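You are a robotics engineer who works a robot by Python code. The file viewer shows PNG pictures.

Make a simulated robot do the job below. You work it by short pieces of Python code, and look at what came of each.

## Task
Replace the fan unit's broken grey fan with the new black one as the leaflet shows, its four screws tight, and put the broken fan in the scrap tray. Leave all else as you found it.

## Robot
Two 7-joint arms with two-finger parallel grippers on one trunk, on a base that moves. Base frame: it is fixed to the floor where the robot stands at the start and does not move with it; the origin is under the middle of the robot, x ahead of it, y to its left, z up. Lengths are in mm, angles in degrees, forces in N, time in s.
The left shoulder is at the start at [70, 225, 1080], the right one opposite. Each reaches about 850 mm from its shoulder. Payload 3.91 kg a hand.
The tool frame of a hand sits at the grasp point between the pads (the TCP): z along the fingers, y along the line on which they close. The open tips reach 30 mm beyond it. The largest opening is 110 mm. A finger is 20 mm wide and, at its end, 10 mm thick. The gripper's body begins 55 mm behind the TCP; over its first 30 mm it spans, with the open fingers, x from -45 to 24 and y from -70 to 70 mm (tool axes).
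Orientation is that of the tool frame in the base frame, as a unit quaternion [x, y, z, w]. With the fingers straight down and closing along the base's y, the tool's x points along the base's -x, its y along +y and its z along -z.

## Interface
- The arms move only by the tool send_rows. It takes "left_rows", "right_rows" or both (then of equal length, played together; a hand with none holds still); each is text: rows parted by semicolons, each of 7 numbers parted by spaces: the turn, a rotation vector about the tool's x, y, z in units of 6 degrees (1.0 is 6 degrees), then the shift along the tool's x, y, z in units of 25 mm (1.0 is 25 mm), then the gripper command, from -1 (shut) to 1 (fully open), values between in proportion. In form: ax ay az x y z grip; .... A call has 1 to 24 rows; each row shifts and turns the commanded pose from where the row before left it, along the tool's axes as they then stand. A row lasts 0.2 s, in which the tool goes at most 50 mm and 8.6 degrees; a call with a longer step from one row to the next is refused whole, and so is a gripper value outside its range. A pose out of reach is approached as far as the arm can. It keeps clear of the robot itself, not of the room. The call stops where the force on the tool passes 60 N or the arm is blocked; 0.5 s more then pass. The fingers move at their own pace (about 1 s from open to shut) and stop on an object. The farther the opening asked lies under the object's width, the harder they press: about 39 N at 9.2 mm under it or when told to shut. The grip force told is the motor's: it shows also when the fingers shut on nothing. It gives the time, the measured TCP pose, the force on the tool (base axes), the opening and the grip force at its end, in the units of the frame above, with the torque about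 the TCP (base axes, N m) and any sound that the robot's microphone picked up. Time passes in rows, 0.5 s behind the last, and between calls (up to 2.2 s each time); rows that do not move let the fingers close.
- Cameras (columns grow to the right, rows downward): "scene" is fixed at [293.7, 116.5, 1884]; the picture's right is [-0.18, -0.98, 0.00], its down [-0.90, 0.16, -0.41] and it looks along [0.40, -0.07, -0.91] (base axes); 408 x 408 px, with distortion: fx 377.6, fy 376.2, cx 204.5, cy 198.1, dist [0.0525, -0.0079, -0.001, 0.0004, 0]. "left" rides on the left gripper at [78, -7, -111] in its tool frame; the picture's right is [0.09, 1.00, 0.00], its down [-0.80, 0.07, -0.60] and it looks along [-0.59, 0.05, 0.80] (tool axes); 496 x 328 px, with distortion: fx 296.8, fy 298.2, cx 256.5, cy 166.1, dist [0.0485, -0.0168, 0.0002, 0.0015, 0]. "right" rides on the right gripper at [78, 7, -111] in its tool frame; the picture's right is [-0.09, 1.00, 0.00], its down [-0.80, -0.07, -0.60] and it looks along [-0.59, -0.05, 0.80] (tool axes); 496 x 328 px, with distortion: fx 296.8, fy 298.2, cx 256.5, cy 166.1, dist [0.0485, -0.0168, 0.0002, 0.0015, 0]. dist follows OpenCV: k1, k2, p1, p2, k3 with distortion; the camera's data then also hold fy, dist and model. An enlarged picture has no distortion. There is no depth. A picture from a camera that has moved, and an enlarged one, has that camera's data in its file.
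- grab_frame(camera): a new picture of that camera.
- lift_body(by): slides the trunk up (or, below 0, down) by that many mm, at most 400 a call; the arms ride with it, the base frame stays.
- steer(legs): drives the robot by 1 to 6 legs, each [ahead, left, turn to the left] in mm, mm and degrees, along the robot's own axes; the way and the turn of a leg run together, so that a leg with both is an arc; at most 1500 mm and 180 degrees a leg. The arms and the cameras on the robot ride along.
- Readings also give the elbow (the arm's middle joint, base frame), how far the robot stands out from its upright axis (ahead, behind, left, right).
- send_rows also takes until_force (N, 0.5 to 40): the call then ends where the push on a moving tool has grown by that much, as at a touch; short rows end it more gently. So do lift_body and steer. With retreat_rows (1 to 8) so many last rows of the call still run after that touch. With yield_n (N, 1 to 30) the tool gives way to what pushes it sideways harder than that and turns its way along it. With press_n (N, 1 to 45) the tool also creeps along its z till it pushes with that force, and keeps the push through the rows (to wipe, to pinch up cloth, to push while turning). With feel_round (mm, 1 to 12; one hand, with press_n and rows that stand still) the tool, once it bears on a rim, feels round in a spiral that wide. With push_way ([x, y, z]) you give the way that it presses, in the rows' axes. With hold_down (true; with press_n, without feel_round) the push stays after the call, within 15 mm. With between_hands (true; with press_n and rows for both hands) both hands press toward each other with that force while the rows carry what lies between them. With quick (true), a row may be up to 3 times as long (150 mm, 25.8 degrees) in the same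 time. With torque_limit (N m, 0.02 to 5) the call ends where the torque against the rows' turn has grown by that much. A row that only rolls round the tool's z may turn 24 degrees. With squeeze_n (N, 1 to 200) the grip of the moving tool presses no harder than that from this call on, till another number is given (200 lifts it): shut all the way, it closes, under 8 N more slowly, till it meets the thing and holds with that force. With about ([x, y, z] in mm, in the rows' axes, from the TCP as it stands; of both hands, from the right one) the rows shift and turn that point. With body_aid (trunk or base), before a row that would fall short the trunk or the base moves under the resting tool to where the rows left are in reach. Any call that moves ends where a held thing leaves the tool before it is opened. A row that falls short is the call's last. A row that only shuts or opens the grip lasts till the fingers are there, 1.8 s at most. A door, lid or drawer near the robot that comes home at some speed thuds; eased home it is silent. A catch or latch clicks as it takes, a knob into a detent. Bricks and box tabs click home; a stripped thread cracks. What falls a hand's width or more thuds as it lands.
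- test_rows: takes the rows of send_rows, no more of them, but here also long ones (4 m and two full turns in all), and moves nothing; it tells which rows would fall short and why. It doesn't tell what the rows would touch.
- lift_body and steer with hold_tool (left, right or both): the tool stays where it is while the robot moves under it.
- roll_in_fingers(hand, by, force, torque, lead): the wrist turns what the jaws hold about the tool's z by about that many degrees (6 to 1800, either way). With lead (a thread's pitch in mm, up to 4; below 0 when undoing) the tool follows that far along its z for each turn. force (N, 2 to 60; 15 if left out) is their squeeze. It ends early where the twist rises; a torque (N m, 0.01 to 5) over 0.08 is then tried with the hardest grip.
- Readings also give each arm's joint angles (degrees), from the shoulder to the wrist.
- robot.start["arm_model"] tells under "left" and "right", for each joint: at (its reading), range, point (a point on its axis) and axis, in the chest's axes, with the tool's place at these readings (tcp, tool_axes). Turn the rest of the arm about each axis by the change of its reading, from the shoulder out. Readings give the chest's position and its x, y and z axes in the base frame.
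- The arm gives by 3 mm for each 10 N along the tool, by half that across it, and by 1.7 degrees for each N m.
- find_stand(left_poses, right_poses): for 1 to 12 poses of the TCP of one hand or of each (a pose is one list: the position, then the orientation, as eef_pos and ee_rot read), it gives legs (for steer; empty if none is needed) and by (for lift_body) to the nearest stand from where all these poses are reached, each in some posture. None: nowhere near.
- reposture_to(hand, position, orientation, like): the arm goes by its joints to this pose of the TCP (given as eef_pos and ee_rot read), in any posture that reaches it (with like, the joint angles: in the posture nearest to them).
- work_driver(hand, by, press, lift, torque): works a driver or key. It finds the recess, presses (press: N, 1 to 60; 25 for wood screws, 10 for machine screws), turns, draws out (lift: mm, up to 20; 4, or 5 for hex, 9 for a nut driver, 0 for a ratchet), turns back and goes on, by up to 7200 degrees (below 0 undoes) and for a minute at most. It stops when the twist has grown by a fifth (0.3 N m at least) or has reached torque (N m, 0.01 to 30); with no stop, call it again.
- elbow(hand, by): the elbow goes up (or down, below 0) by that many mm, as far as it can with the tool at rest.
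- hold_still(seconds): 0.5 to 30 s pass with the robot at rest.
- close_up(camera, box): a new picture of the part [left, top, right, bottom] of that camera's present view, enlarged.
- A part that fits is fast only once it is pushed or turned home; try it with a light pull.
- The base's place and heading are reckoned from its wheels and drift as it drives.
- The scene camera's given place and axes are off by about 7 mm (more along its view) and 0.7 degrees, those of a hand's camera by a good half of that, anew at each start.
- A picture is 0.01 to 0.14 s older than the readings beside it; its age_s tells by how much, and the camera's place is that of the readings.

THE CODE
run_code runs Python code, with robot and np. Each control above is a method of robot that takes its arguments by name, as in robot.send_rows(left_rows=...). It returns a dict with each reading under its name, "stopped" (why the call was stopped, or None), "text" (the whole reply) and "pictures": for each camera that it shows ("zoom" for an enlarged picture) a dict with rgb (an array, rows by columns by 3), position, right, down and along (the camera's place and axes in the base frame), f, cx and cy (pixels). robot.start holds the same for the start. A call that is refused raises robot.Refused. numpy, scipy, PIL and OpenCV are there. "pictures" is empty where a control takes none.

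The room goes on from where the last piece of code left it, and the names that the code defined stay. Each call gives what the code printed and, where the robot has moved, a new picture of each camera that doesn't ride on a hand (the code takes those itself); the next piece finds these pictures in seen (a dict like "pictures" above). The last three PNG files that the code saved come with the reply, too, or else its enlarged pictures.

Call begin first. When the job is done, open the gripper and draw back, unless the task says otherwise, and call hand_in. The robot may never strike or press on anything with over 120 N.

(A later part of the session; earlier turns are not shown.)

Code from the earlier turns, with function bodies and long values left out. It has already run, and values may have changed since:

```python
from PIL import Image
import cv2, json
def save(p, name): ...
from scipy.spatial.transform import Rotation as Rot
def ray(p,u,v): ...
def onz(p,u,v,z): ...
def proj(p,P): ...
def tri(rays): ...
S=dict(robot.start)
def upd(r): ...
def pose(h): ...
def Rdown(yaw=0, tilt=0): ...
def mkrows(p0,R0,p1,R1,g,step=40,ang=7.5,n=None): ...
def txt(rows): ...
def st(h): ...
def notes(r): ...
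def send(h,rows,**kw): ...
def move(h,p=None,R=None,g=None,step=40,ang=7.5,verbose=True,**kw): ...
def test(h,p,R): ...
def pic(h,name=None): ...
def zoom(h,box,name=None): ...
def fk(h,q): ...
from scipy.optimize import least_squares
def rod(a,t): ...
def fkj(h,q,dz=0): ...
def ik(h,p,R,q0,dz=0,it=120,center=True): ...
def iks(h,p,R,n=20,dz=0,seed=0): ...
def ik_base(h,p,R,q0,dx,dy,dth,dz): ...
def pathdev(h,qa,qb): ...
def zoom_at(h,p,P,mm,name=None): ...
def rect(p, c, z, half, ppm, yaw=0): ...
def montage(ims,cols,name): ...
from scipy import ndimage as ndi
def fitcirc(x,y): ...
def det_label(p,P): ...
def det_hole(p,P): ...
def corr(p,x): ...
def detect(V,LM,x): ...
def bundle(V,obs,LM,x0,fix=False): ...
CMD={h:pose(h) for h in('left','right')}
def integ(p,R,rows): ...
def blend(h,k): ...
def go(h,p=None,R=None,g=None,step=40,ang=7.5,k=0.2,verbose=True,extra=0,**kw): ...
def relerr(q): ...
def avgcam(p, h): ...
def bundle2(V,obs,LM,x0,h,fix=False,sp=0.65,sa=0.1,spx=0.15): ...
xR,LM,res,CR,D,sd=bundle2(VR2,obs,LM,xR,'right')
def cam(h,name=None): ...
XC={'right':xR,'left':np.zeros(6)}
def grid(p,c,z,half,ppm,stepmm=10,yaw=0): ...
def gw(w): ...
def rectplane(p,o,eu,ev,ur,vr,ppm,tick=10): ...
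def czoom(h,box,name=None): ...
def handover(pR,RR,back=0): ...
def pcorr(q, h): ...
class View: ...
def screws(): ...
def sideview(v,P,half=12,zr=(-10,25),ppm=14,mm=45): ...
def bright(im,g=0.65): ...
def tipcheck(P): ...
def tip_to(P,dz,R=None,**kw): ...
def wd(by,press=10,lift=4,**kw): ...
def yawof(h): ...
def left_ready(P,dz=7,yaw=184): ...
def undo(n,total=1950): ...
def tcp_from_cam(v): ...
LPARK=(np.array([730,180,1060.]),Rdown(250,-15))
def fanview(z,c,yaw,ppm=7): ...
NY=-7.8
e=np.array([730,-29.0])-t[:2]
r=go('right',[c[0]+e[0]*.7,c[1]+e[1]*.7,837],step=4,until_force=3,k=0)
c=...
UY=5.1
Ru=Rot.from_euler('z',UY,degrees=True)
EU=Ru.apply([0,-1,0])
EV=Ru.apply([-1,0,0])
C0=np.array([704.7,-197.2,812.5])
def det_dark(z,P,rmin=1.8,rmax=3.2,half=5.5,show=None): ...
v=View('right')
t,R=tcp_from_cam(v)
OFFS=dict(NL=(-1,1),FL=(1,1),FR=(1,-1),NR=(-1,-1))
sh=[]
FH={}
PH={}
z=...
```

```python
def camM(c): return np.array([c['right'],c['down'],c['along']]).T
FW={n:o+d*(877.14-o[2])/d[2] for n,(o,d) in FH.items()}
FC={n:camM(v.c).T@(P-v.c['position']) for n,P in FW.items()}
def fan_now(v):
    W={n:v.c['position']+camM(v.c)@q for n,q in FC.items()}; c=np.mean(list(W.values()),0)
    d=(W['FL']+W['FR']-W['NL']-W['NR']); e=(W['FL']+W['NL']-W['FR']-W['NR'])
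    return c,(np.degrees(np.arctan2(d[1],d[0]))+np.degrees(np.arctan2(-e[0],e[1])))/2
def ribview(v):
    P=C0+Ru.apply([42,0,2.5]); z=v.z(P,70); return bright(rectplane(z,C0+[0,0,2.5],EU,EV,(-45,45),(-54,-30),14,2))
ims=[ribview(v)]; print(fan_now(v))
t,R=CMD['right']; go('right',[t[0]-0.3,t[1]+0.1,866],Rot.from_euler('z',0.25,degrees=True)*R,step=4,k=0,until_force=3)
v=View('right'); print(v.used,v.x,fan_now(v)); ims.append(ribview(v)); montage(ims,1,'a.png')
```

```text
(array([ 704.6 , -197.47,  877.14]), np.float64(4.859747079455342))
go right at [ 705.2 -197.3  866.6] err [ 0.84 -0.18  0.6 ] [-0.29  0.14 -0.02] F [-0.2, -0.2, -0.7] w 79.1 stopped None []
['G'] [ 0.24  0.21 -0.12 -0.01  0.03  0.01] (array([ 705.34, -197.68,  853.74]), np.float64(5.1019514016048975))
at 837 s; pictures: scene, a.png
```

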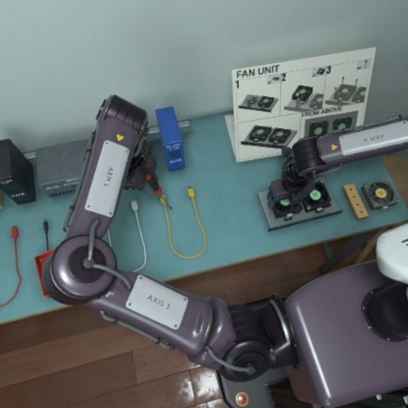

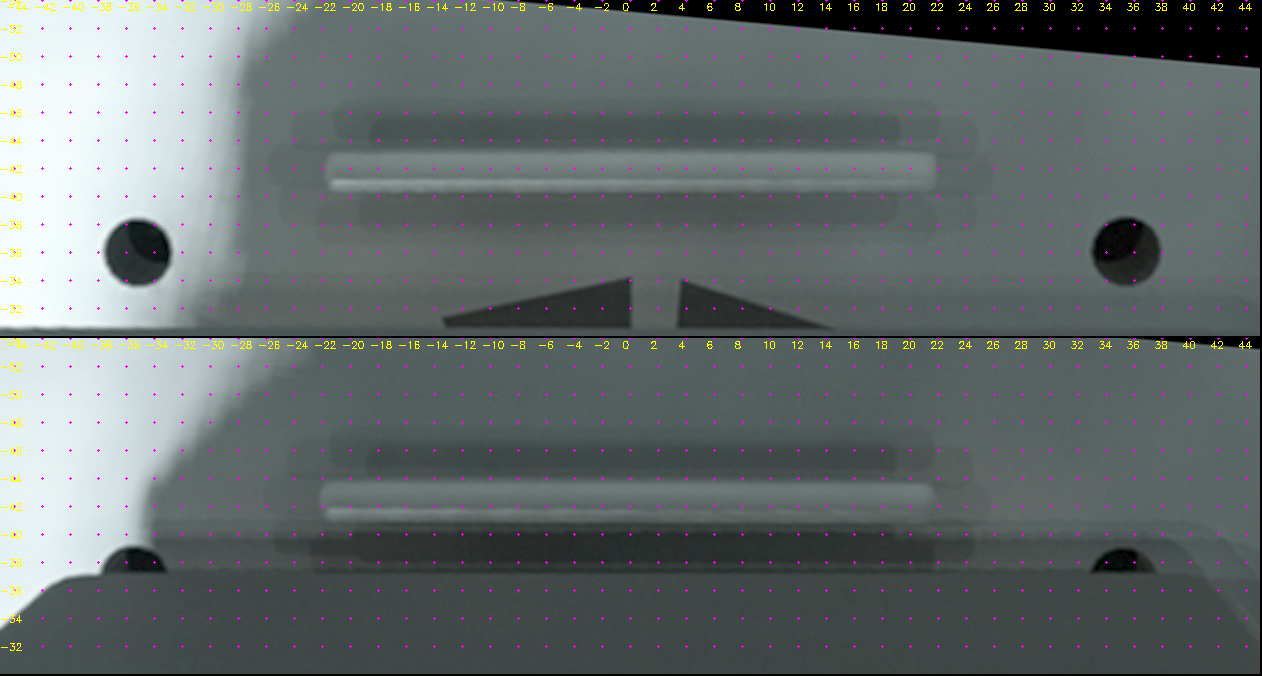

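```python
t,R=CMD['right']; go('right',[t[0]-0.5,t[1]+0.5,856],R,step=2,k=0,until_force=3)
v=View('right'); print(v.used,v.x,fan_now(v)); ims.append(ribview(v)); montage([ims[0],ims[-1]],1,'a.png'); save(v.c,'b.png')
```

```text
go right at [ 702.7 -196.9  860.3] err [-1.16 -0.28  4.3 ] [-0.29  0.14  0.1 ] F [0.1, 0.1, -0.7] w 79.1 stopped stopped in row 6 (right hand): the force on the tool changed by as much as was asked; the commanded pose now lies on the row's line, as far along as the tool got ["stopped in row 6 (right hand): the force on the tool changed by as much as was asked; the commanded pose now lies on the row's line, as far along as the tool got"]
[] [0. 0. 0. 0. 0. 0.] (array([ 703.61, -196.41,  846.62]), np.float64(5.096508398203534))
at 838 s; pictures: scene, a.png, b.png
```

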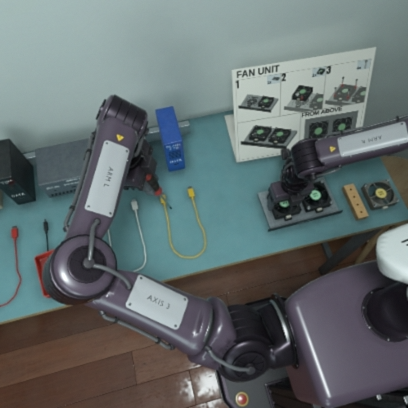

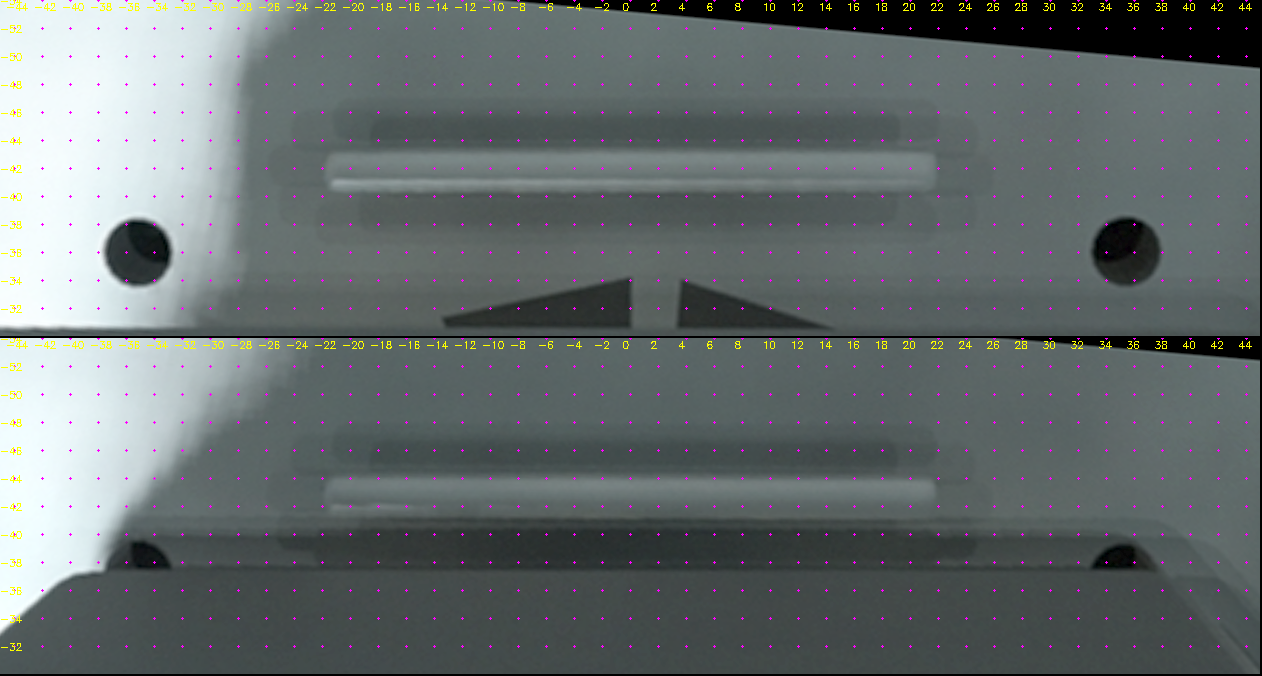

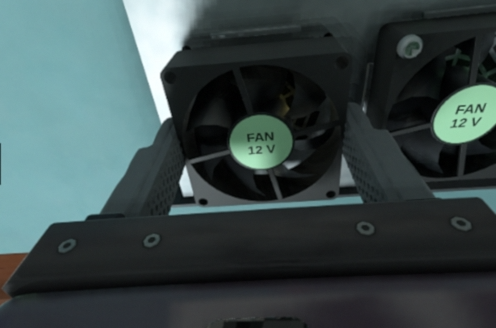

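```python
def ribraw(v):
    P=C0+Ru.apply([42,0,2.5]); z=v.z(P,70); return rectplane(z,C0+[0,0,2.5],EU,EV,(-45,45),(-54,-30),14,0)
t,R=CMD['right']; go('right',[t[0]+1.5,t[1]-0.8,t[2]+2],R,step=2,k=0,extra=1)
v=View('right'); print(v.used,v.x,fan_now(v)); ims.append(ribview(v)); montage([ims[0],ims[-1]],1,'a.png')
```

```text
go right at [ 705.5 -197.5  862.7] err [1.3 0.2 0.4] [ 0.11  0.01 -0.  ] F [0.0, -0.2, -1.2] w 79.1 stopped None []
['G'] [-0.29 -0.01  0.2  -0.   -0.03 -0.  ] (array([ 705.97, -197.49,  849.06]), np.float64(5.203967501107353))
at 839 s; pictures: scene, a.png
```

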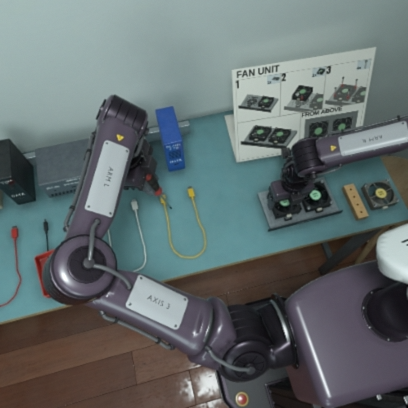

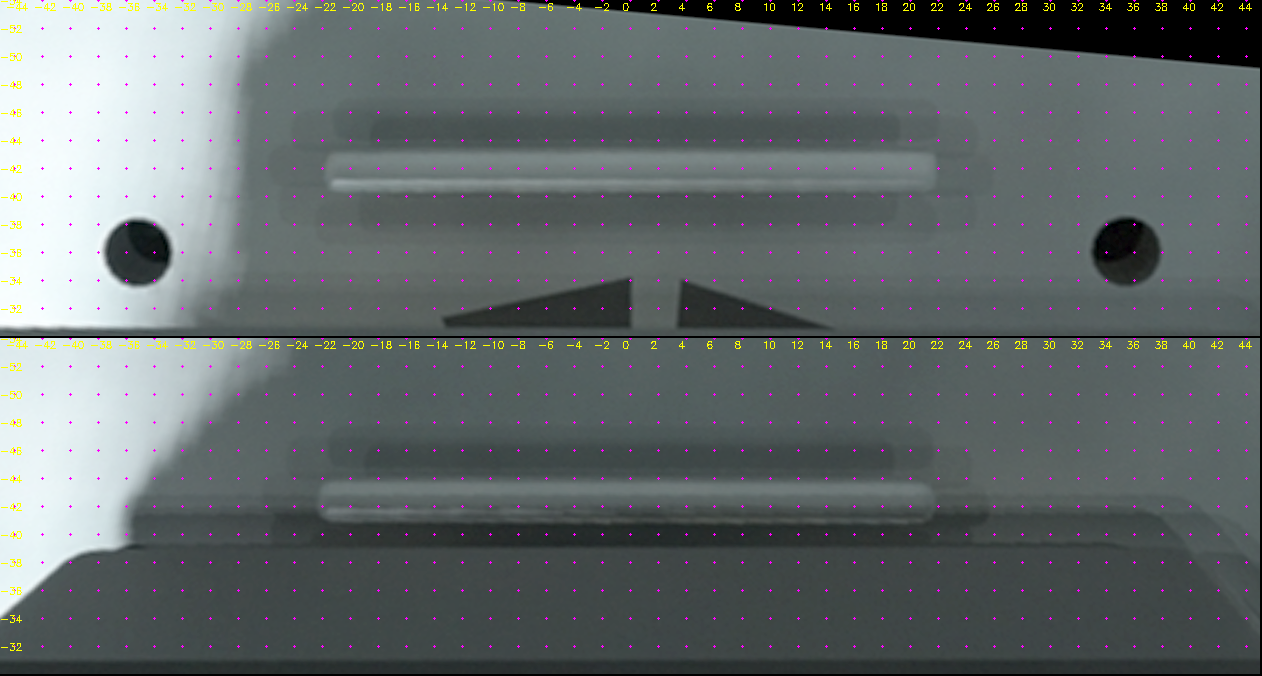

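```python
t,R=CMD['right']; go('right',[t[0],t[1]+0.2,856],R,step=1.5,k=0,until_force=3)
v=View('right'); print(v.used,v.x,fan_now(v)); ims.append(ribview(v)); montage([ims[0],ims[-1]],1,'a.png')
```

```text
go right at [ 705.6 -196.9  857.1] err [1.4 0.6 1.1] [-0.   -0.   -0.11] F [-0.3, 0.1, -0.7] w 79.1 stopped None []
[] [0. 0. 0. 0. 0. 0.] (array([ 705.69, -196.67,  843.18]), np.float64(5.2388430695879))
at 840 s; pictures: scene, a.png
```

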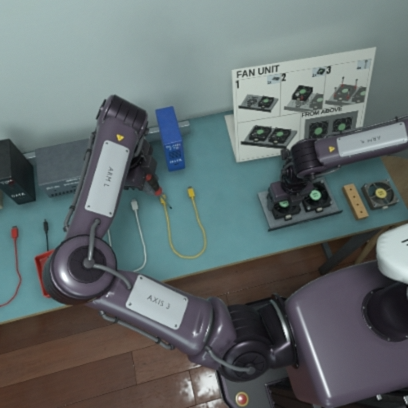

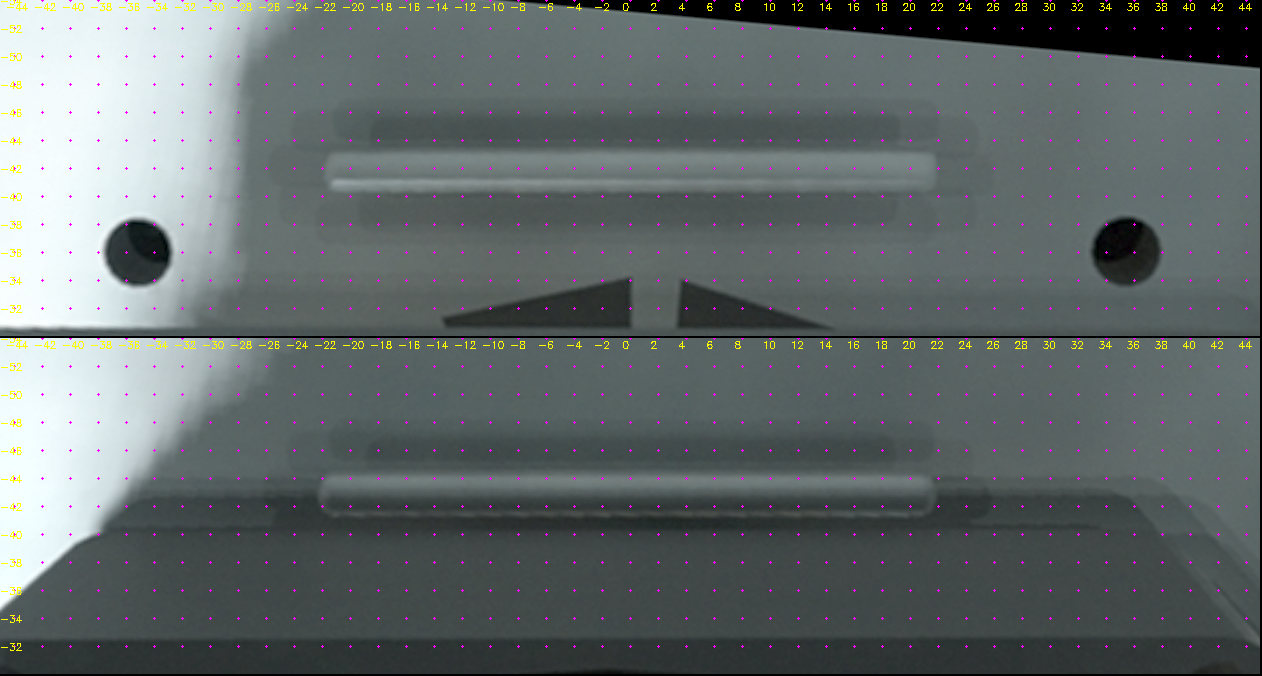

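```python
t,R=CMD['right']; r=go('right',[t[0],t[1],846],R,step=1,k=0,until_force=5)
v=View('right'); print(v.used,v.x,fan_now(v)); ims.append(ribview(v)); montage([ims[0],ims[-1]],1,'a.png'); st('right')
```

```text
go right at [ 705.2 -197.2  851. ] err [1.  0.3 5. ] [ 0.22  0.13 -0.  ] F [-2.4, -0.5, 0.1] w 79.1 stopped stopped in row 7 (right hand): the force on the tool changed by as much as was asked; the commanded pose now lies on the row's line, as far along as the tool got ["stopped in row 7 (right hand): the force on the tool changed by as much as was asked; the commanded pose now lies on the row's line, as far along as the tool got"]
[] [0. 0. 0. 0. 0. 0.] (array([ 705.26, -197.52,  837.46]), np.float64(5.1577195005480165))
right p [ 705.2 -197.2  851. ] z [-0.004, -0.002, -1.0] y [0.094, -0.996, 0.002] F [-2.4, -0.5, 0.1] T [0.09, 0.08, -0.08] w 79.1 gf 25.7 J [106.5, 15.9, -121.6, 103.0, -60.5, 9.7, -5.9] t 842.2
at 842 s; pictures: scene, a.png
```

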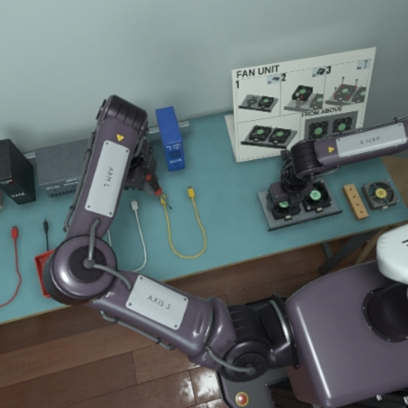

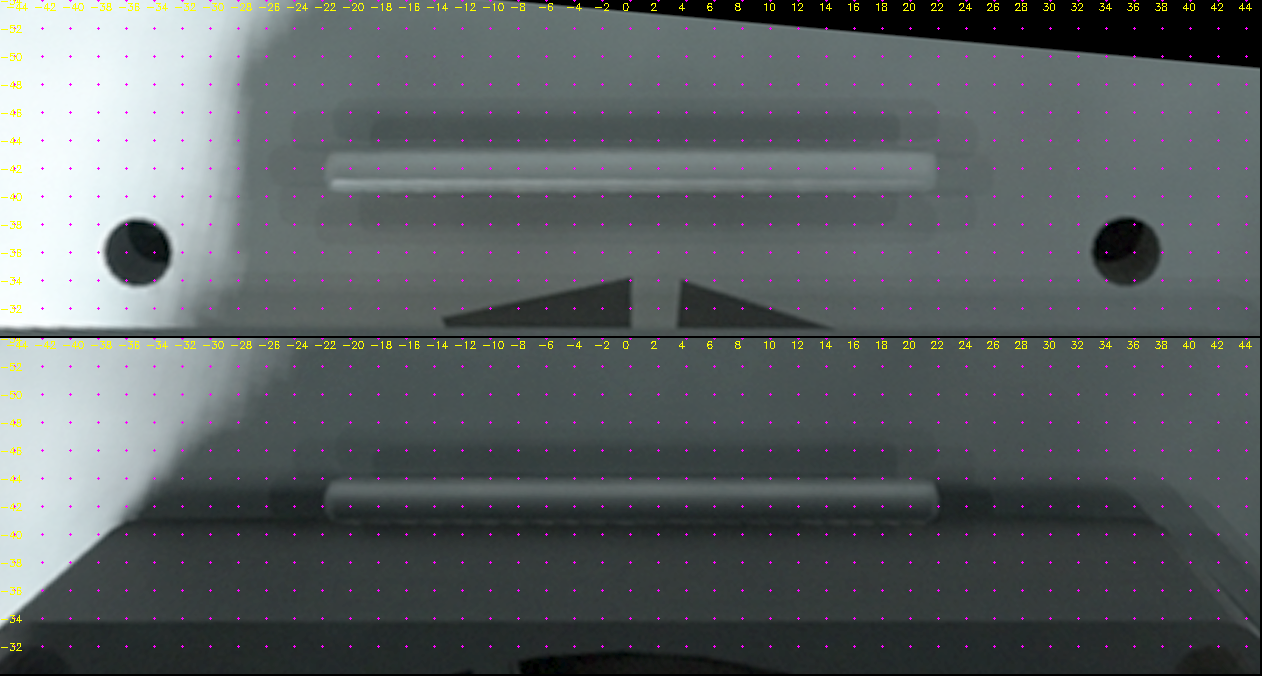

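```python
t,R=CMD['right']; go('right',t+[-0.3,0.1,0],k=0)
go('right',g=gw(89),extra=1)
t,R=CMD['right']; go('right',[t[0],t[1],900],step=8)
go('right',[700,-215,935],Rdown(185,15),g=1,extra=1)
v=View('right'); print(v.used,v.x); save(v.c,'b.png')
HO_={}; sh=[]
for n,(a,b) in OFFS.items():
    P=C0+Ru.apply([a*35.75,b*35.75,25]); z=v.z(P,12); q,r_,s_=det_dark(z,P,show=sh); HO_[n]=q; print(n,q,q-P,r_,s_)
z=v.z(C0+[0,0,25],115)
montage([fanview(z,C0+[0,0,25],UY,6),np.vstack(sh)],2,'a.png')
```

```text
go right at [ 705.1 -197.2  850.9] err [ 0.2 -0.1 -0.1] [ 0.01 -0.11  0.  ] F [-0.1, 0.1, -0.9] w 79.1 stopped None []
go right at [ 705.  -196.9  851.4] err [0.1 0.2 0.4] [-0.11 -0.12  0.  ] F [-0.6, -0.2, 0.7] w 89.1 stopped None []
go right at [ 704.9 -196.2  899.7] err [-0.02  0.86 -0.3 ] [-0.09 -0.1   0.  ] F [0.4, -0.3, -0.6] w 89.1 stopped None []
go right at [ 699.9 -213.8  936.5] err [-0.1  1.2  1.5] [ 0.3  -0.18 -0.22] F [0.2, 0.2, -0.2] w 109.8 stopped None []
[] [0. 0. 0. 0. 0. 0.]
NL [ 667.34 -164.23  837.5 ] [1.43 0.54 0.  ] 2.6887686444504775 0.7212998
FL [ 738.58 -157.99  837.5 ] [1.45 0.42 0.  ] 2.721539883709023 0.56411916
FR [ 744.89 -228.4   837.5 ] [1.4  1.23 0.  ] 2.048710117602781 0.6346279
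NR [ 673.58 -235.48  837.5 ] [1.31 0.51 0.  ] 2.6999470512560584 0.6561119
at 847 s; pictures: scene, b.png, a.png
```

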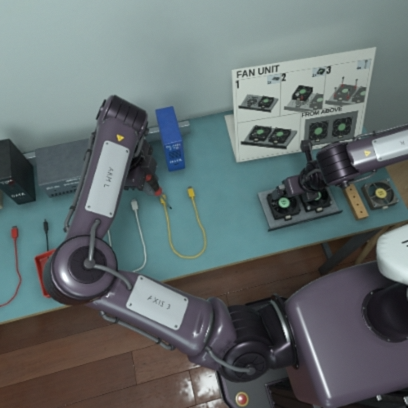

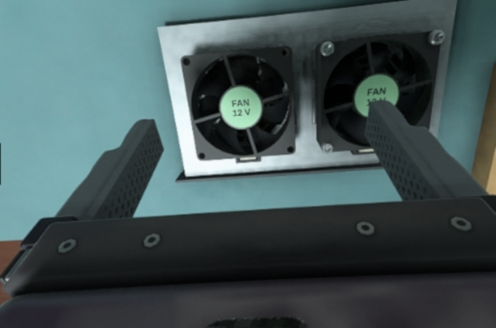

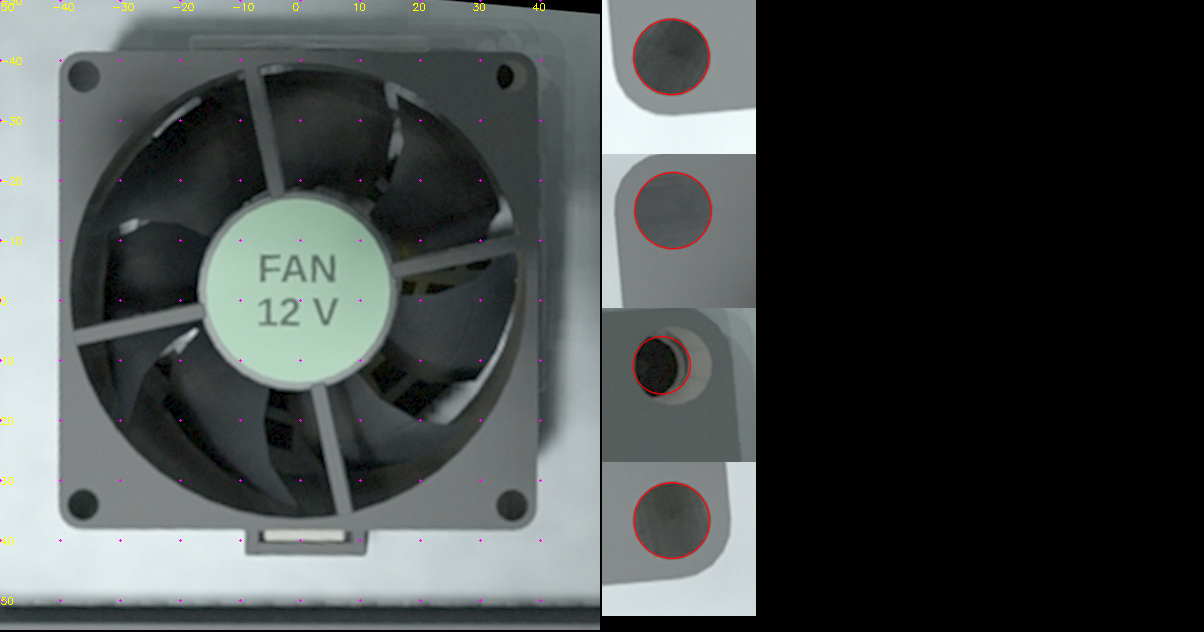

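```python
LM['N']=np.array([704.6,-197.2,837.4]); LM['Y']=np.array([690,-500,823.4])
VN=[]
for P,yaw in (([745,-235,945],184),([705,-300,945],110),([745,-330,945],184),([725,-465,930],184),([700,-500,930],150)):
    go('right',P,Rdown(yaw),extra=1,verbose=False); VN.append(pic('right'))
obs=detect(VN,LM,xR)
def refit(V,obs,LM,keys,h):
    n=len(V); C=[corr(avgcam(p,h),XC[h]) for p in V]; nk=3*len(keys)
    def f(x):
        L=dict(LM); L.update({k:x[3*j:3*j+3] for j,k in enumerate(keys)}); D=x[nk:].reshape(n,6); Cc=[corr(c,d) for c,d in zip(C,D)]
        return np.r_[np.concatenate([proj(Cc[i],L[k])-uv for i,k,uv,_ in obs])/.15,(D/[.65,.65,.65,.1,.1,.1]).ravel(),[(L[k][2]-LM[k][2])/.5 for k in keys]]
    s=least_squares(f,np.r_[np.concatenate([LM[k] for k in keys]),np.zeros(6*n)],loss='soft_l1',f_scale=2.5)
    return {k:s.x[3*j:3*j+3] for j,k in enumerate(keys)},s.fun[:2*len(obs)].reshape(-1,2)*.15
L,res=refit(VN,obs,LM,['N','Y'],'right'); print(L,[(o[0],o[1]) for o in obs],np.abs(res).max(1)); LM.update(L)
USE=['G','N','Y','B0','B1','B2','B3']
go('right',[700,-500,915],Rdown(184,12),extra=1,verbose=False)
v=View('right'); print(v.used,v.x); z=v.z(LM['Y'],110)
Image.fromarray(fanview(z,LM['Y']+[0,0,7.4],4,9)).save('a.png')
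```

```text
{'N': array([ 705.18, -197.11,  837.38]), 'Y': array([ 689.88, -499.49,  823.87])} [(0, 'G'), (0, 'N'), (0, 'B0'), (0, 'B1'), (0, 'B2'), (1, 'G'), (1, 'N'), (2, 'G'), (2, 'N'), (2, 'B0'), (2, 'B1'), (2, 'B2'), (2, 'B3'), (3, 'Y'), (3, 'G'), (3, 'B0'), (3, 'B1'), (3, 'B2'), (3, 'B3'), (4, 'Y'), (4, 'B0'), (4, 'B1'), (4, 'B2'), (4, 'B3')] [0.09 0.04 0.06 0.06 0.01 0.03 0.04 0.12 0.05 0.03 0.08 0.03 0.09 0.07 0.06 0.09 0.04 0.06 0.12 0.07 0.01 0.12 0.01 0.04]
['Y', 'B0', 'B3'] [ 0.32  0.25 -1.24 -0.07 -0.02  0.  ]
at 858 s; pictures: scene, a.png
```

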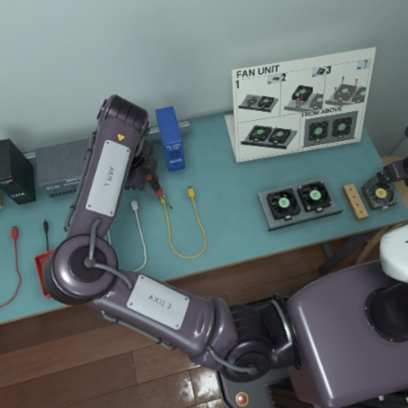

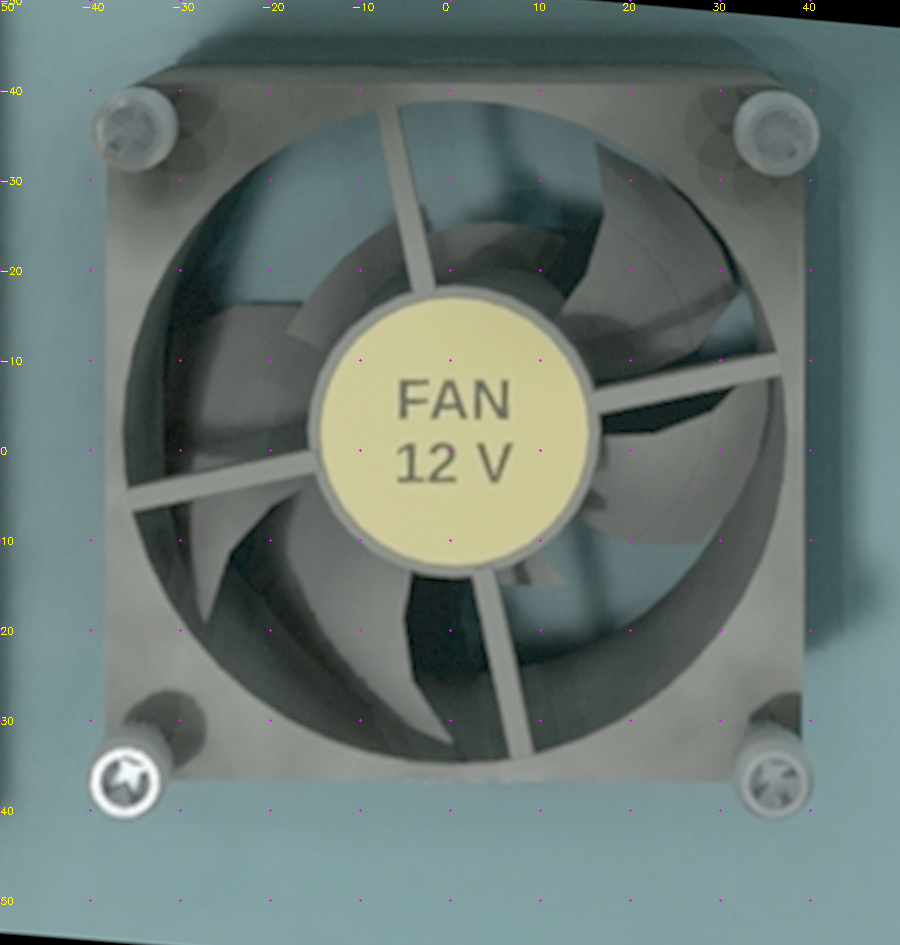

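```python
OY=3.9
def old_screw(n):
    a,b=OFFS[n]; return LM['Y']+Rot.from_euler('z',OY,degrees=True).apply([a*35.75,b*35.75,0])
def servo_tcp(P,R,tol=0.5,n=3,**kw):
    for i in range(n):
        v=View('right'); t,_=tcp_from_cam(v); e=np.array(P)-t; print('  servo',v.used,'err',e)
        if np.abs(e).max()<tol: break
        go('right',CMD['right'][0]+0.7*e,R,k=0,verbose=False,step=2,**kw)
    return v
def over_screw(n):
    P=old_screw(n); R=Rdown(184)
    go('right',P+[0,0,65],R,g=gw(22),verbose=False,extra=1)
    go('right',P+[0,0,44],R,step=6,verbose=False)
    v=View('right'); t,_=tcp_from_cam(v); e=P+[0,0,44]-t; print(v.used,e)
    r=go('right',CMD['right'][0]+e*[.7,.7,.7]+[0,0,-12.3],R,step=2,until_force=2.5,k=0)
    v=View('right'); t,_=tcp_from_cam(v); print(v.used,'tcp-target',t-(P+[0,0,31.7]))
    save(v.z(P+[0,0,5],40),'a.png'); return v
v=over_screw('FL')
```

```text
['B0'] [-0.28 -0.8  -0.12]
go right at [ 723.6 -461.7  856.7] err [ 0.6  -0.11  1.17] [-0.   -0.   -0.22] F [-0.2, -0.2, 0.0] w 22.6 stopped None []
['B0', 'B1'] tcp-target [-0.25 -1.48  1.1 ]
at 862 s; pictures: scene, a.png
```

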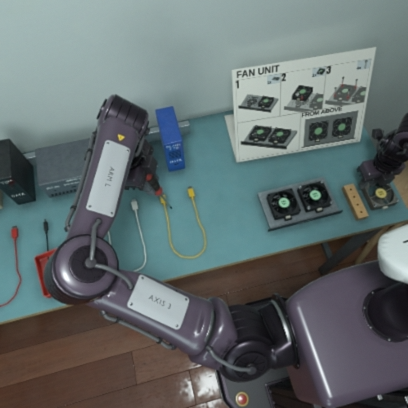

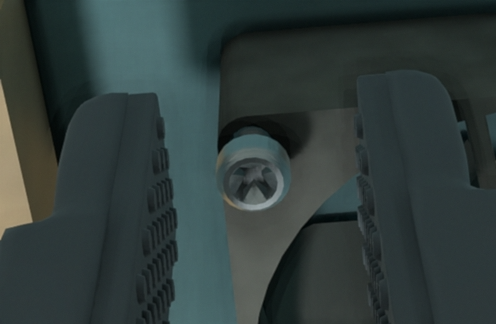

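```python
t,R=CMD['right']; go('right',t+[0,1.0,-0.9],k=0,step=1,until_force=2.5)
go('right',g=-1,extra=1,squeeze_n=25,k=0); st('right')
v=View('right'); print(tcp_from_cam(v)[0]-old_screw('FL')); a=v.z(old_screw('FL')+[0,0,5],40)['rgb']
t,R=CMD['right']; go('right',t+[0,0,42],step=3,until_force=3,k=0)
v=View('right'); print(v.used,v.x); t,R=tcp_from_cam(v); b=v.z(t+[0,0,-42],40)['rgb']
montage([bright(a),bright(b),v.c['rgb']],3,'a.png')
```

```text
go right at [ 722.8 -462.2  855.9] err [-0.2  -1.61  1.27] [-0.   -0.   -0.22] F [0.5, 0.6, 0.2] w 22.6 stopped None []
go right at [ 722.8 -460.5  856.9] err [-0.2   0.09  2.27] [-0.11 -0.   -0.22] F [-0.5, -0.6, -0.4] w 7.7 stopped None []
right p [ 722.8 -460.5  856.9] z [0.0, -0.002, -1.0] y [0.066, -0.998, 0.002] F [-0.5, -0.6, -0.4] T [0.0, -0.02, 0.0] w 7.7 gf 27.2 J [112.0, 61.1, -128.8, 109.9, -68.3, 3.1, -43.7] t 864.1
[-0.61  0.46 31.92]
go right at [ 723.5 -459.4  895.7] err [ 0.5   1.19 -0.93] [-0.11 -0.   -0.22] F [-0.1, -0.4, 1.1] w 7.7 stopped None []
['B0', 'B1', 'B2'] [-0.09  0.82 -0.22 -0.11 -0.01 -0.02]
at 867 s; pictures: scene, a.png
```

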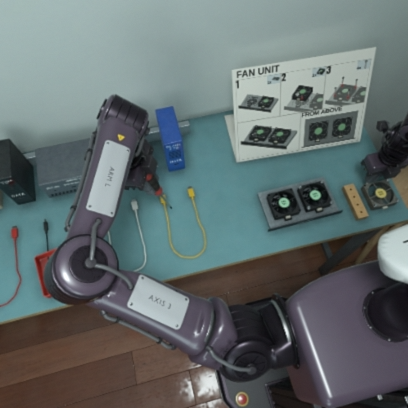

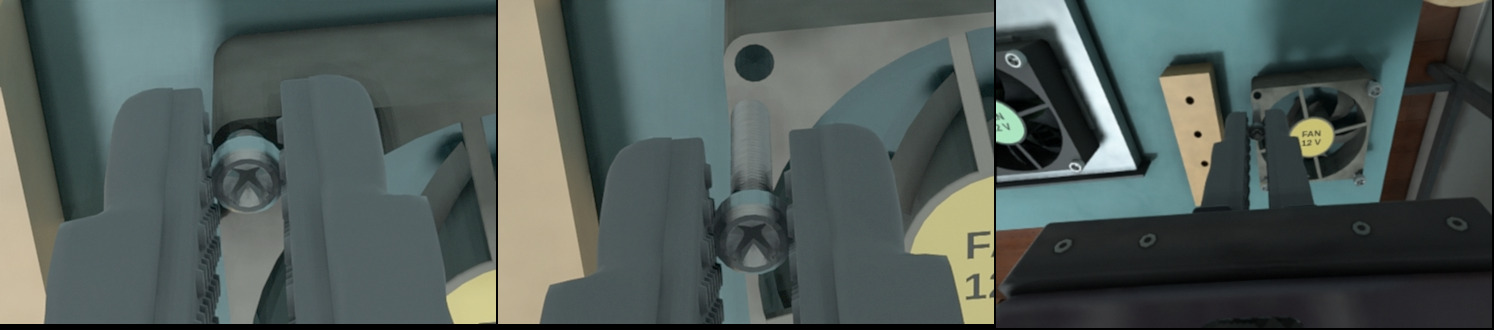

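```python
LOBS=(np.array([700,75,995.]),Rdown(274,-46))
print(test('left',*LOBS)); go('left',*LOBS,extra=1); st('left')
def hole(n):
    a,b=OFFS[n]; return np.array([705.0,-197.15,837.5])+Ru.apply([a*35.75,b*35.75,0])
SL=57.2
def inscheck(n,name='a.png'):
    P=hole(n); out=[]
    vr=View('right'); vl=View('left'); t,R=tcp_from_cam(vr); print('R',vr.used,vr.x,'L',vl.used,vl.x,'tcp-hole',t-P,'tip h %.1f'%(t[2]-SL-P[2]))
    out=[bright(sideview(vr,P,half=10,zr=(-10,30),ppm=16,mm=25),.55),bright(sideview(vl,P,half=10,zr=(-10,30),ppm=16),.55)]
    for im in out: cv2.line(im,(160,0),(160,640),(255,0,0),1)
    montage(out,2,name); return vr,vl
def to_hole(n):
    t,R=CMD['right']; go('right',[t[0],t[1],925],step=15,verbose=False)
    P=hole(n); go('right',P+[0,0,SL+28],Rdown(184),step=30,verbose=False); go('right',P+[0,0,SL+12],step=6,verbose=False)
    v=View('right'); t,_=tcp_from_cam(v); e=P+[0,0,SL+12]-t; print(v.used,e)
    go('right',CMD['right'][0]+e*.7+[0,0,-8],step=2,k=0,extra=1)
    return inscheck(n)
vr,vl=to_hole('FL')
```

```text
every row is in reach
go left at [702.8  76.9 993.2] err [ 2.8  1.9 -1.8] [-0.24  0.01  0.39] F [-0.1, -0.5, -1.0] w 28.9 stopped None []
left p [702.8  76.9 993.2] z [0.055, -0.72, -0.692] y [0.997, 0.077, -0.0] F [-0.1, -0.5, -1.0] T [0.04, 0.01, 0.02] w 28.9 gf 38.6 J [118.3, 74.9, -120.4, 108.7, -53.3, 42.6, 46.2] t 869.4
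['G'] [-0.33 -0.6  -0.35]
go right at [ 737.8 -159.2  898.9] err [ 0.47 -0.61  0.28] [ 0.   -0.07 -0.14] F [0.3, 0.3, 1.3] w 7.7 stopped None []
R [] [0. 0. 0. 0. 0. 0.] L ['N'] [-0.25 -0.42 -0.14  0.1  -0.06 -0.01] tcp-hole [-0.26 -1.49 61.35] tip h 4.2
at 876 s; pictures: scene, a.png
```

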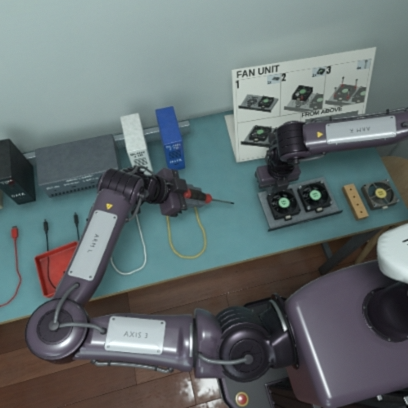

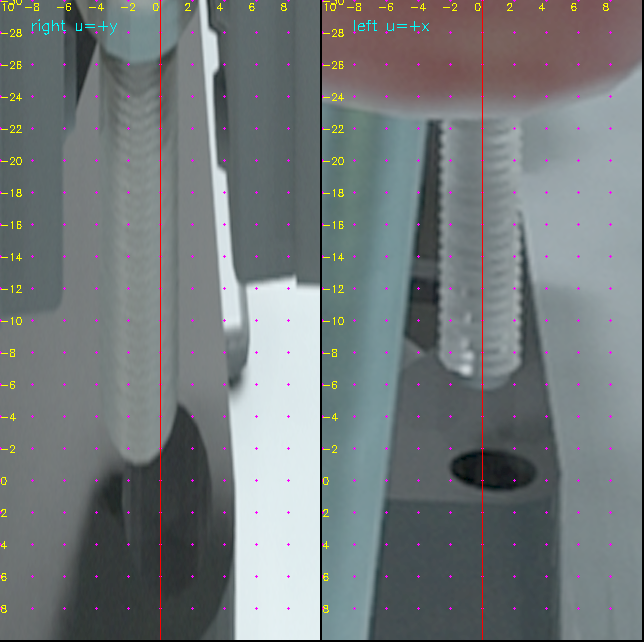

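```python
def nudge(dx,dy,dz=0,n=None):
    t,R=CMD['right']; r=go('right',t+[dx,dy,dz],k=0,step=1.5,until_force=2.5,verbose=False)
    return inscheck(n)
vr,vl=nudge(0.6,1.5,-3,'FL')
```

```text
R [] [0. 0. 0. 0. 0. 0.] L ['N'] [-0.26 -0.41 -0.14  0.1  -0.06 -0.01] tcp-hole [ 0.8  -0.27 58.  ] tip h 0.8
at 877 s; pictures: scene, a.png
```

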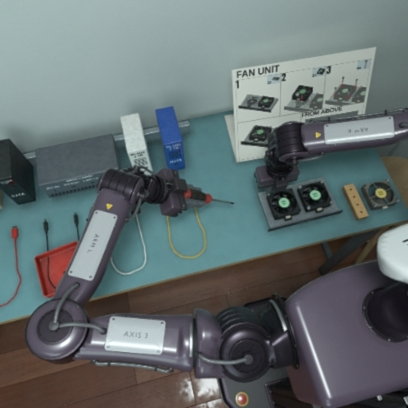

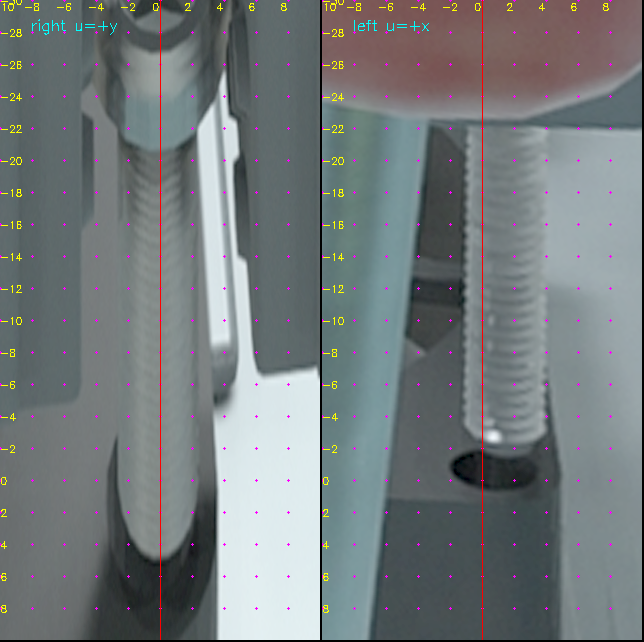

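```python
t,R=CMD['right']; go('right',t+[-0.5,0,0],k=0,verbose=False)
t,R=CMD['right']; r=go('right',t+[0,0,-8],k=0,step=1,until_force=3)
vr,vl=inscheck('FL')
```

```text
go right at [ 736.6 -158.1  888.5] err [-0.83 -1.01  0.88] [ 0.   -0.07 -0.14] F [-0.2, -0.6, 0.0] w 7.7 stopped None []
R [] [0. 0. 0. 0. 0. 0.] L ['N'] [-0.17 -0.41 -0.13  0.1  -0.04 -0.01] tcp-hole [-0.73 -0.22 50.67] tip h -6.5
at 879 s; pictures: scene, a.png
```

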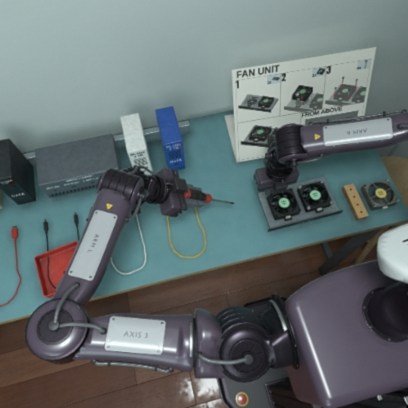

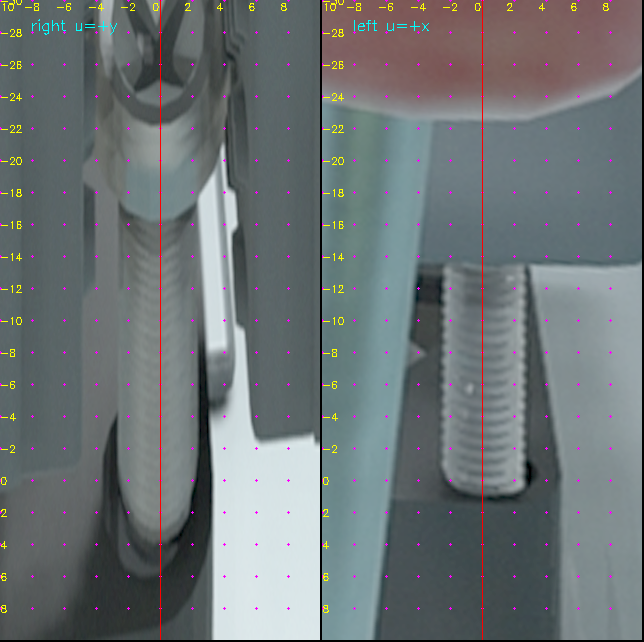

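```python
t,R=CMD['right']; r=go('right',[t[0]+0.2,t[1],868],k=0,step=1.5,until_force=3)
vr,vl=inscheck('FL','b.png')
if pose('right')[0][2]<873:
    go('right',g=gw(22),extra=1,verbose=False)
    t,R=CMD['right']; go('right',[t[0],t[1],900],step=6,verbose=False)
    vr,vl=inscheck('FL')
```

```text
go right at [ 736.9 -158.   868.6] err [-0.73 -0.91  0.6 ] [ 0.   -0.07 -0.02] F [0.4, 0.6, 0.4] w 7.7 stopped None []
R [] [0. 0. 0. 0. 0. 0.] L ['N'] [-0.05 -0.4  -0.13  0.1  -0.01  0.  ] tcp-hole [-0.54  0.31 31.3 ] tip h -25.9
R [] [0. 0. 0. 0. 0. 0.] L ['N'] [-0.15 -0.4  -0.13  0.1  -0.04 -0.  ] tcp-hole [-0.19 -0.63 62.63] tip h 5.4
at 885 s; pictures: scene, b.png, a.png
```

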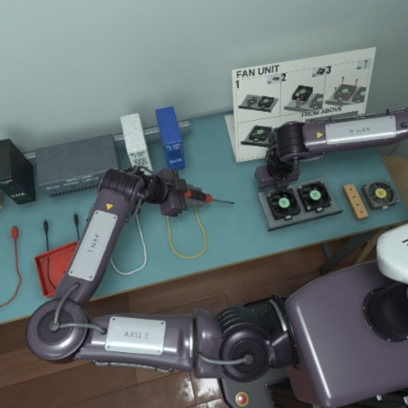

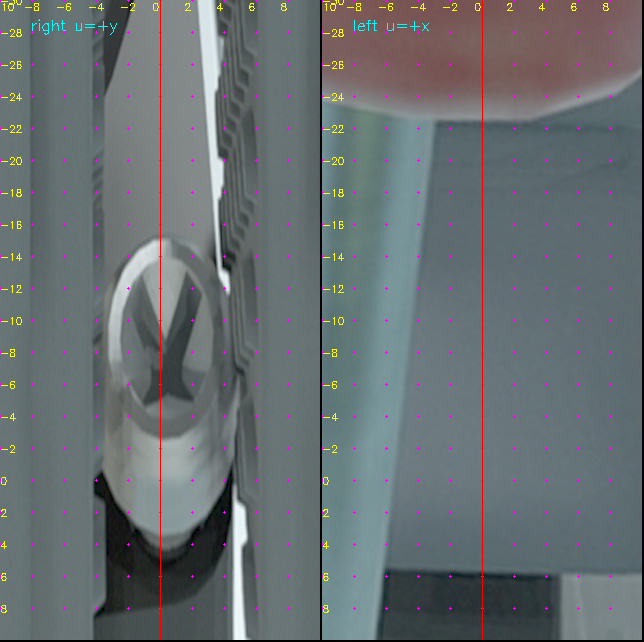

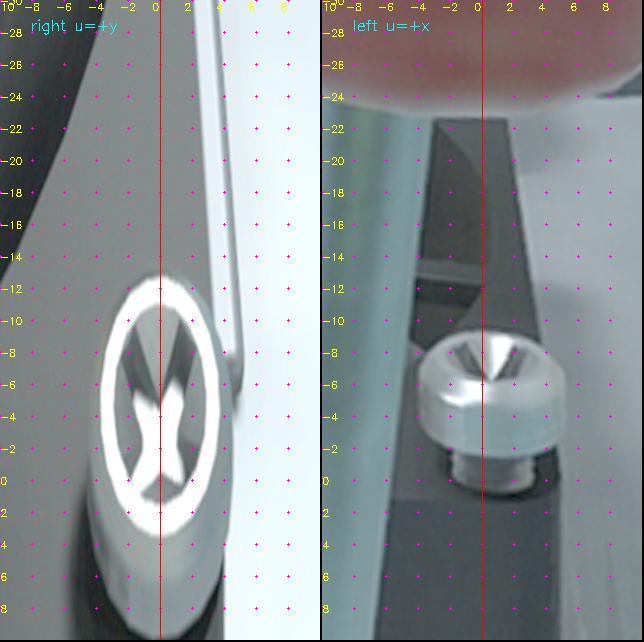

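```python
def refind_old():
    t,R=CMD['right']; go('right',[t[0],t[1],925],step=15,verbose=False)
    go('right',[715,-480,925],Rdown(184,5),g=gw(70),step=35,verbose=False,extra=1)
    global USE
    USE=['G','N','B0','B1','B2','B3']; v=View('right'); d=det_label(v.c,LM['Y']); 
    if d is not None:
        Y=onz(v.c,*d[0],LM['Y'][2]); print('old fan moved',Y-LM['Y'],v.used); LM['Y']=Y
    USE=['G','N','Y','B0','B1','B2','B3']
    return v
v=refind_old()
v=over_screw('NL')
```

```text
old fan moved [0.22 0.88 0.  ] ['B0']
['Y', 'B1', 'B2', 'B3'] [ 0.03 -0.08  0.14]
go right at [ 653.3 -466.4  855.9] err [ 1.42 -1.25  0.19] [-0.11 -0.    0.24] F [-0.3, -0.9, 0.0] w 22.2 stopped None []
['Y', 'B1', 'B2', 'B3'] tcp-target [ 0.64 -0.57  1.75]
at 892 s; pictures: scene, a.png
```

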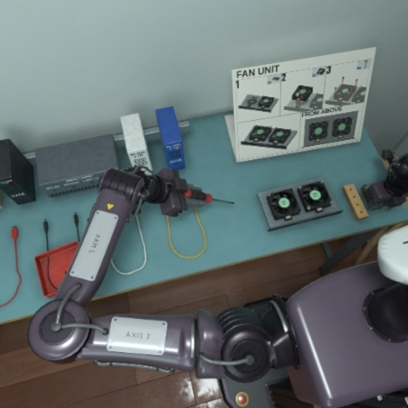

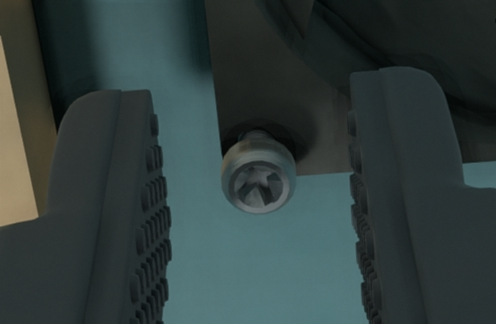

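```python
def grab_screw(n,dx,dy,dz):
    global SL
    t,R=CMD['right']; go('right',t+[dx,dy,dz],k=0,step=1,until_force=2.5,verbose=False)
    go('right',g=-1,extra=1,squeeze_n=25,k=0,verbose=False); st('right')
    v=View('right'); d=tcp_from_cam(v)[0]-old_screw(n); print('grip at',d); SL=d[2]+25.3
    t,R=CMD['right']; r=go('right',t+[0,0,42],step=3,until_force=3,k=0)
    v=View('right'); t,R=tcp_from_cam(v); save(dict(rgb=bright(v.z(t+[0,0,-42],60)['rgb'])),'b.png')
    return not r['stopped'] and 6.5<S['right_gripper_width']<9.5
if grab_screw('NL',-0.3,0.3,-1.5): vr,vl=to_hole('NR')
```

```text
go right at [ 651.1 -466.   854.9] err [-0.48 -1.15  0.69] [-0.23 -0.01  0.24] F [-0.2, 0.5, 1.1] w 22.2 stopped stopped in row 2 (right hand): the force on the tool changed by as much as was asked; the commanded pose now lies on the row's line, as far along as the tool got ["stopped in row 2 (right hand): the force on the tool changed by as much as was asked; the commanded pose now lies on the row's line, as far along as the tool got"]
right p [ 651.7 -464.6  854.9] z [-0.002, -0.002, -1.0] y [0.072, -0.997, 0.002] F [1.2, 0.7, 2.0] T [0.07, -0.03, 0.01] w 7.7 gf 30.1 J [111.6, 72.9, -127.7, 123.7, -72.5, -4.2, -41.9] t 894.9
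grip at [-0.53 -0.39 32.31]
go right at [ 652.6 -464.5  897.7] err [1.5 1.5 0.8] [ 0.11  0.23 -0.12] F [-0.1, -0.5, 0.6] w 7.7 stopped None []
['N'] [-2.17 -1.36 -0.65]
go right at [ 671.9 -236.8  900.4] err [ 0.58 -0.34  1.61] [ 0.07  0.15 -0.19] F [-0.9, 0.3, 1.5] w 7.7 stopped None []
R ['N'] [ 0.05  0.42  0.18 -0.04  0.01 -0.01] L ['N'] [-0.47 -0.46 -0.17  0.11 -0.1  -0.02] tcp-hole [-1.4  -1.07 62.64] tip h 5.0
at 903 s; pictures: scene, b.png, a.png
```

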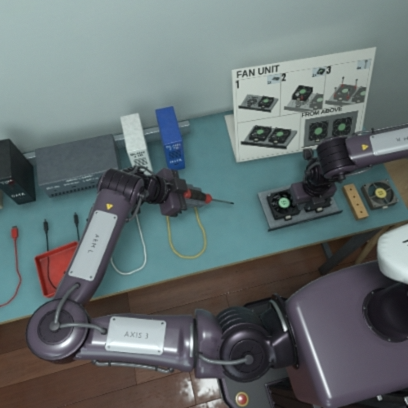

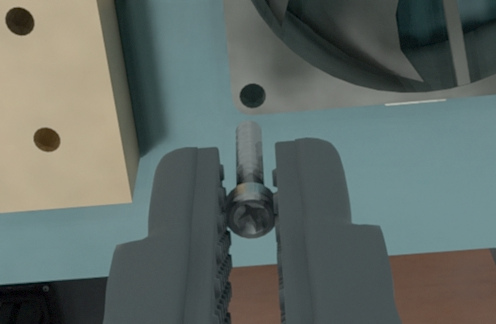

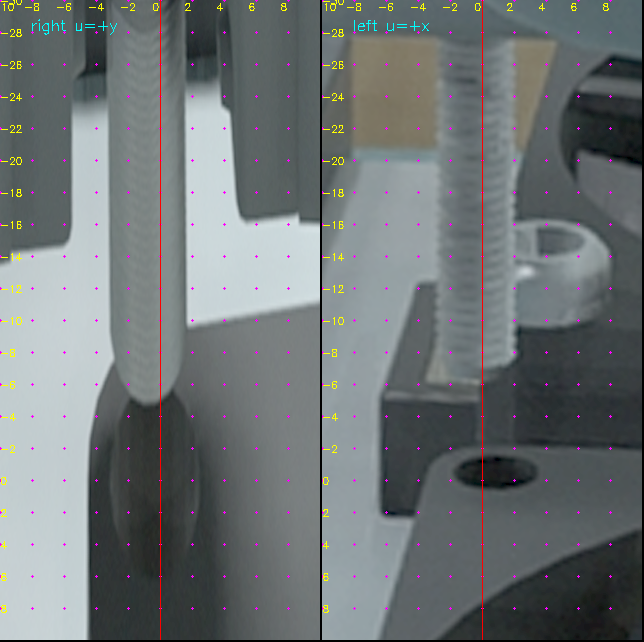

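```python
vr,vl=nudge(0.7,0.4,-3.5,'NR')
```

```text
R ['N'] [ 0.22 -0.32 -0.07  0.03  0.02  0.01] L ['N'] [-0.48 -0.46 -0.17  0.11 -0.11 -0.03] tcp-hole [ 0.63 -0.87 57.69] tip h 0.1
at 904 s; pictures: scene, a.png
```

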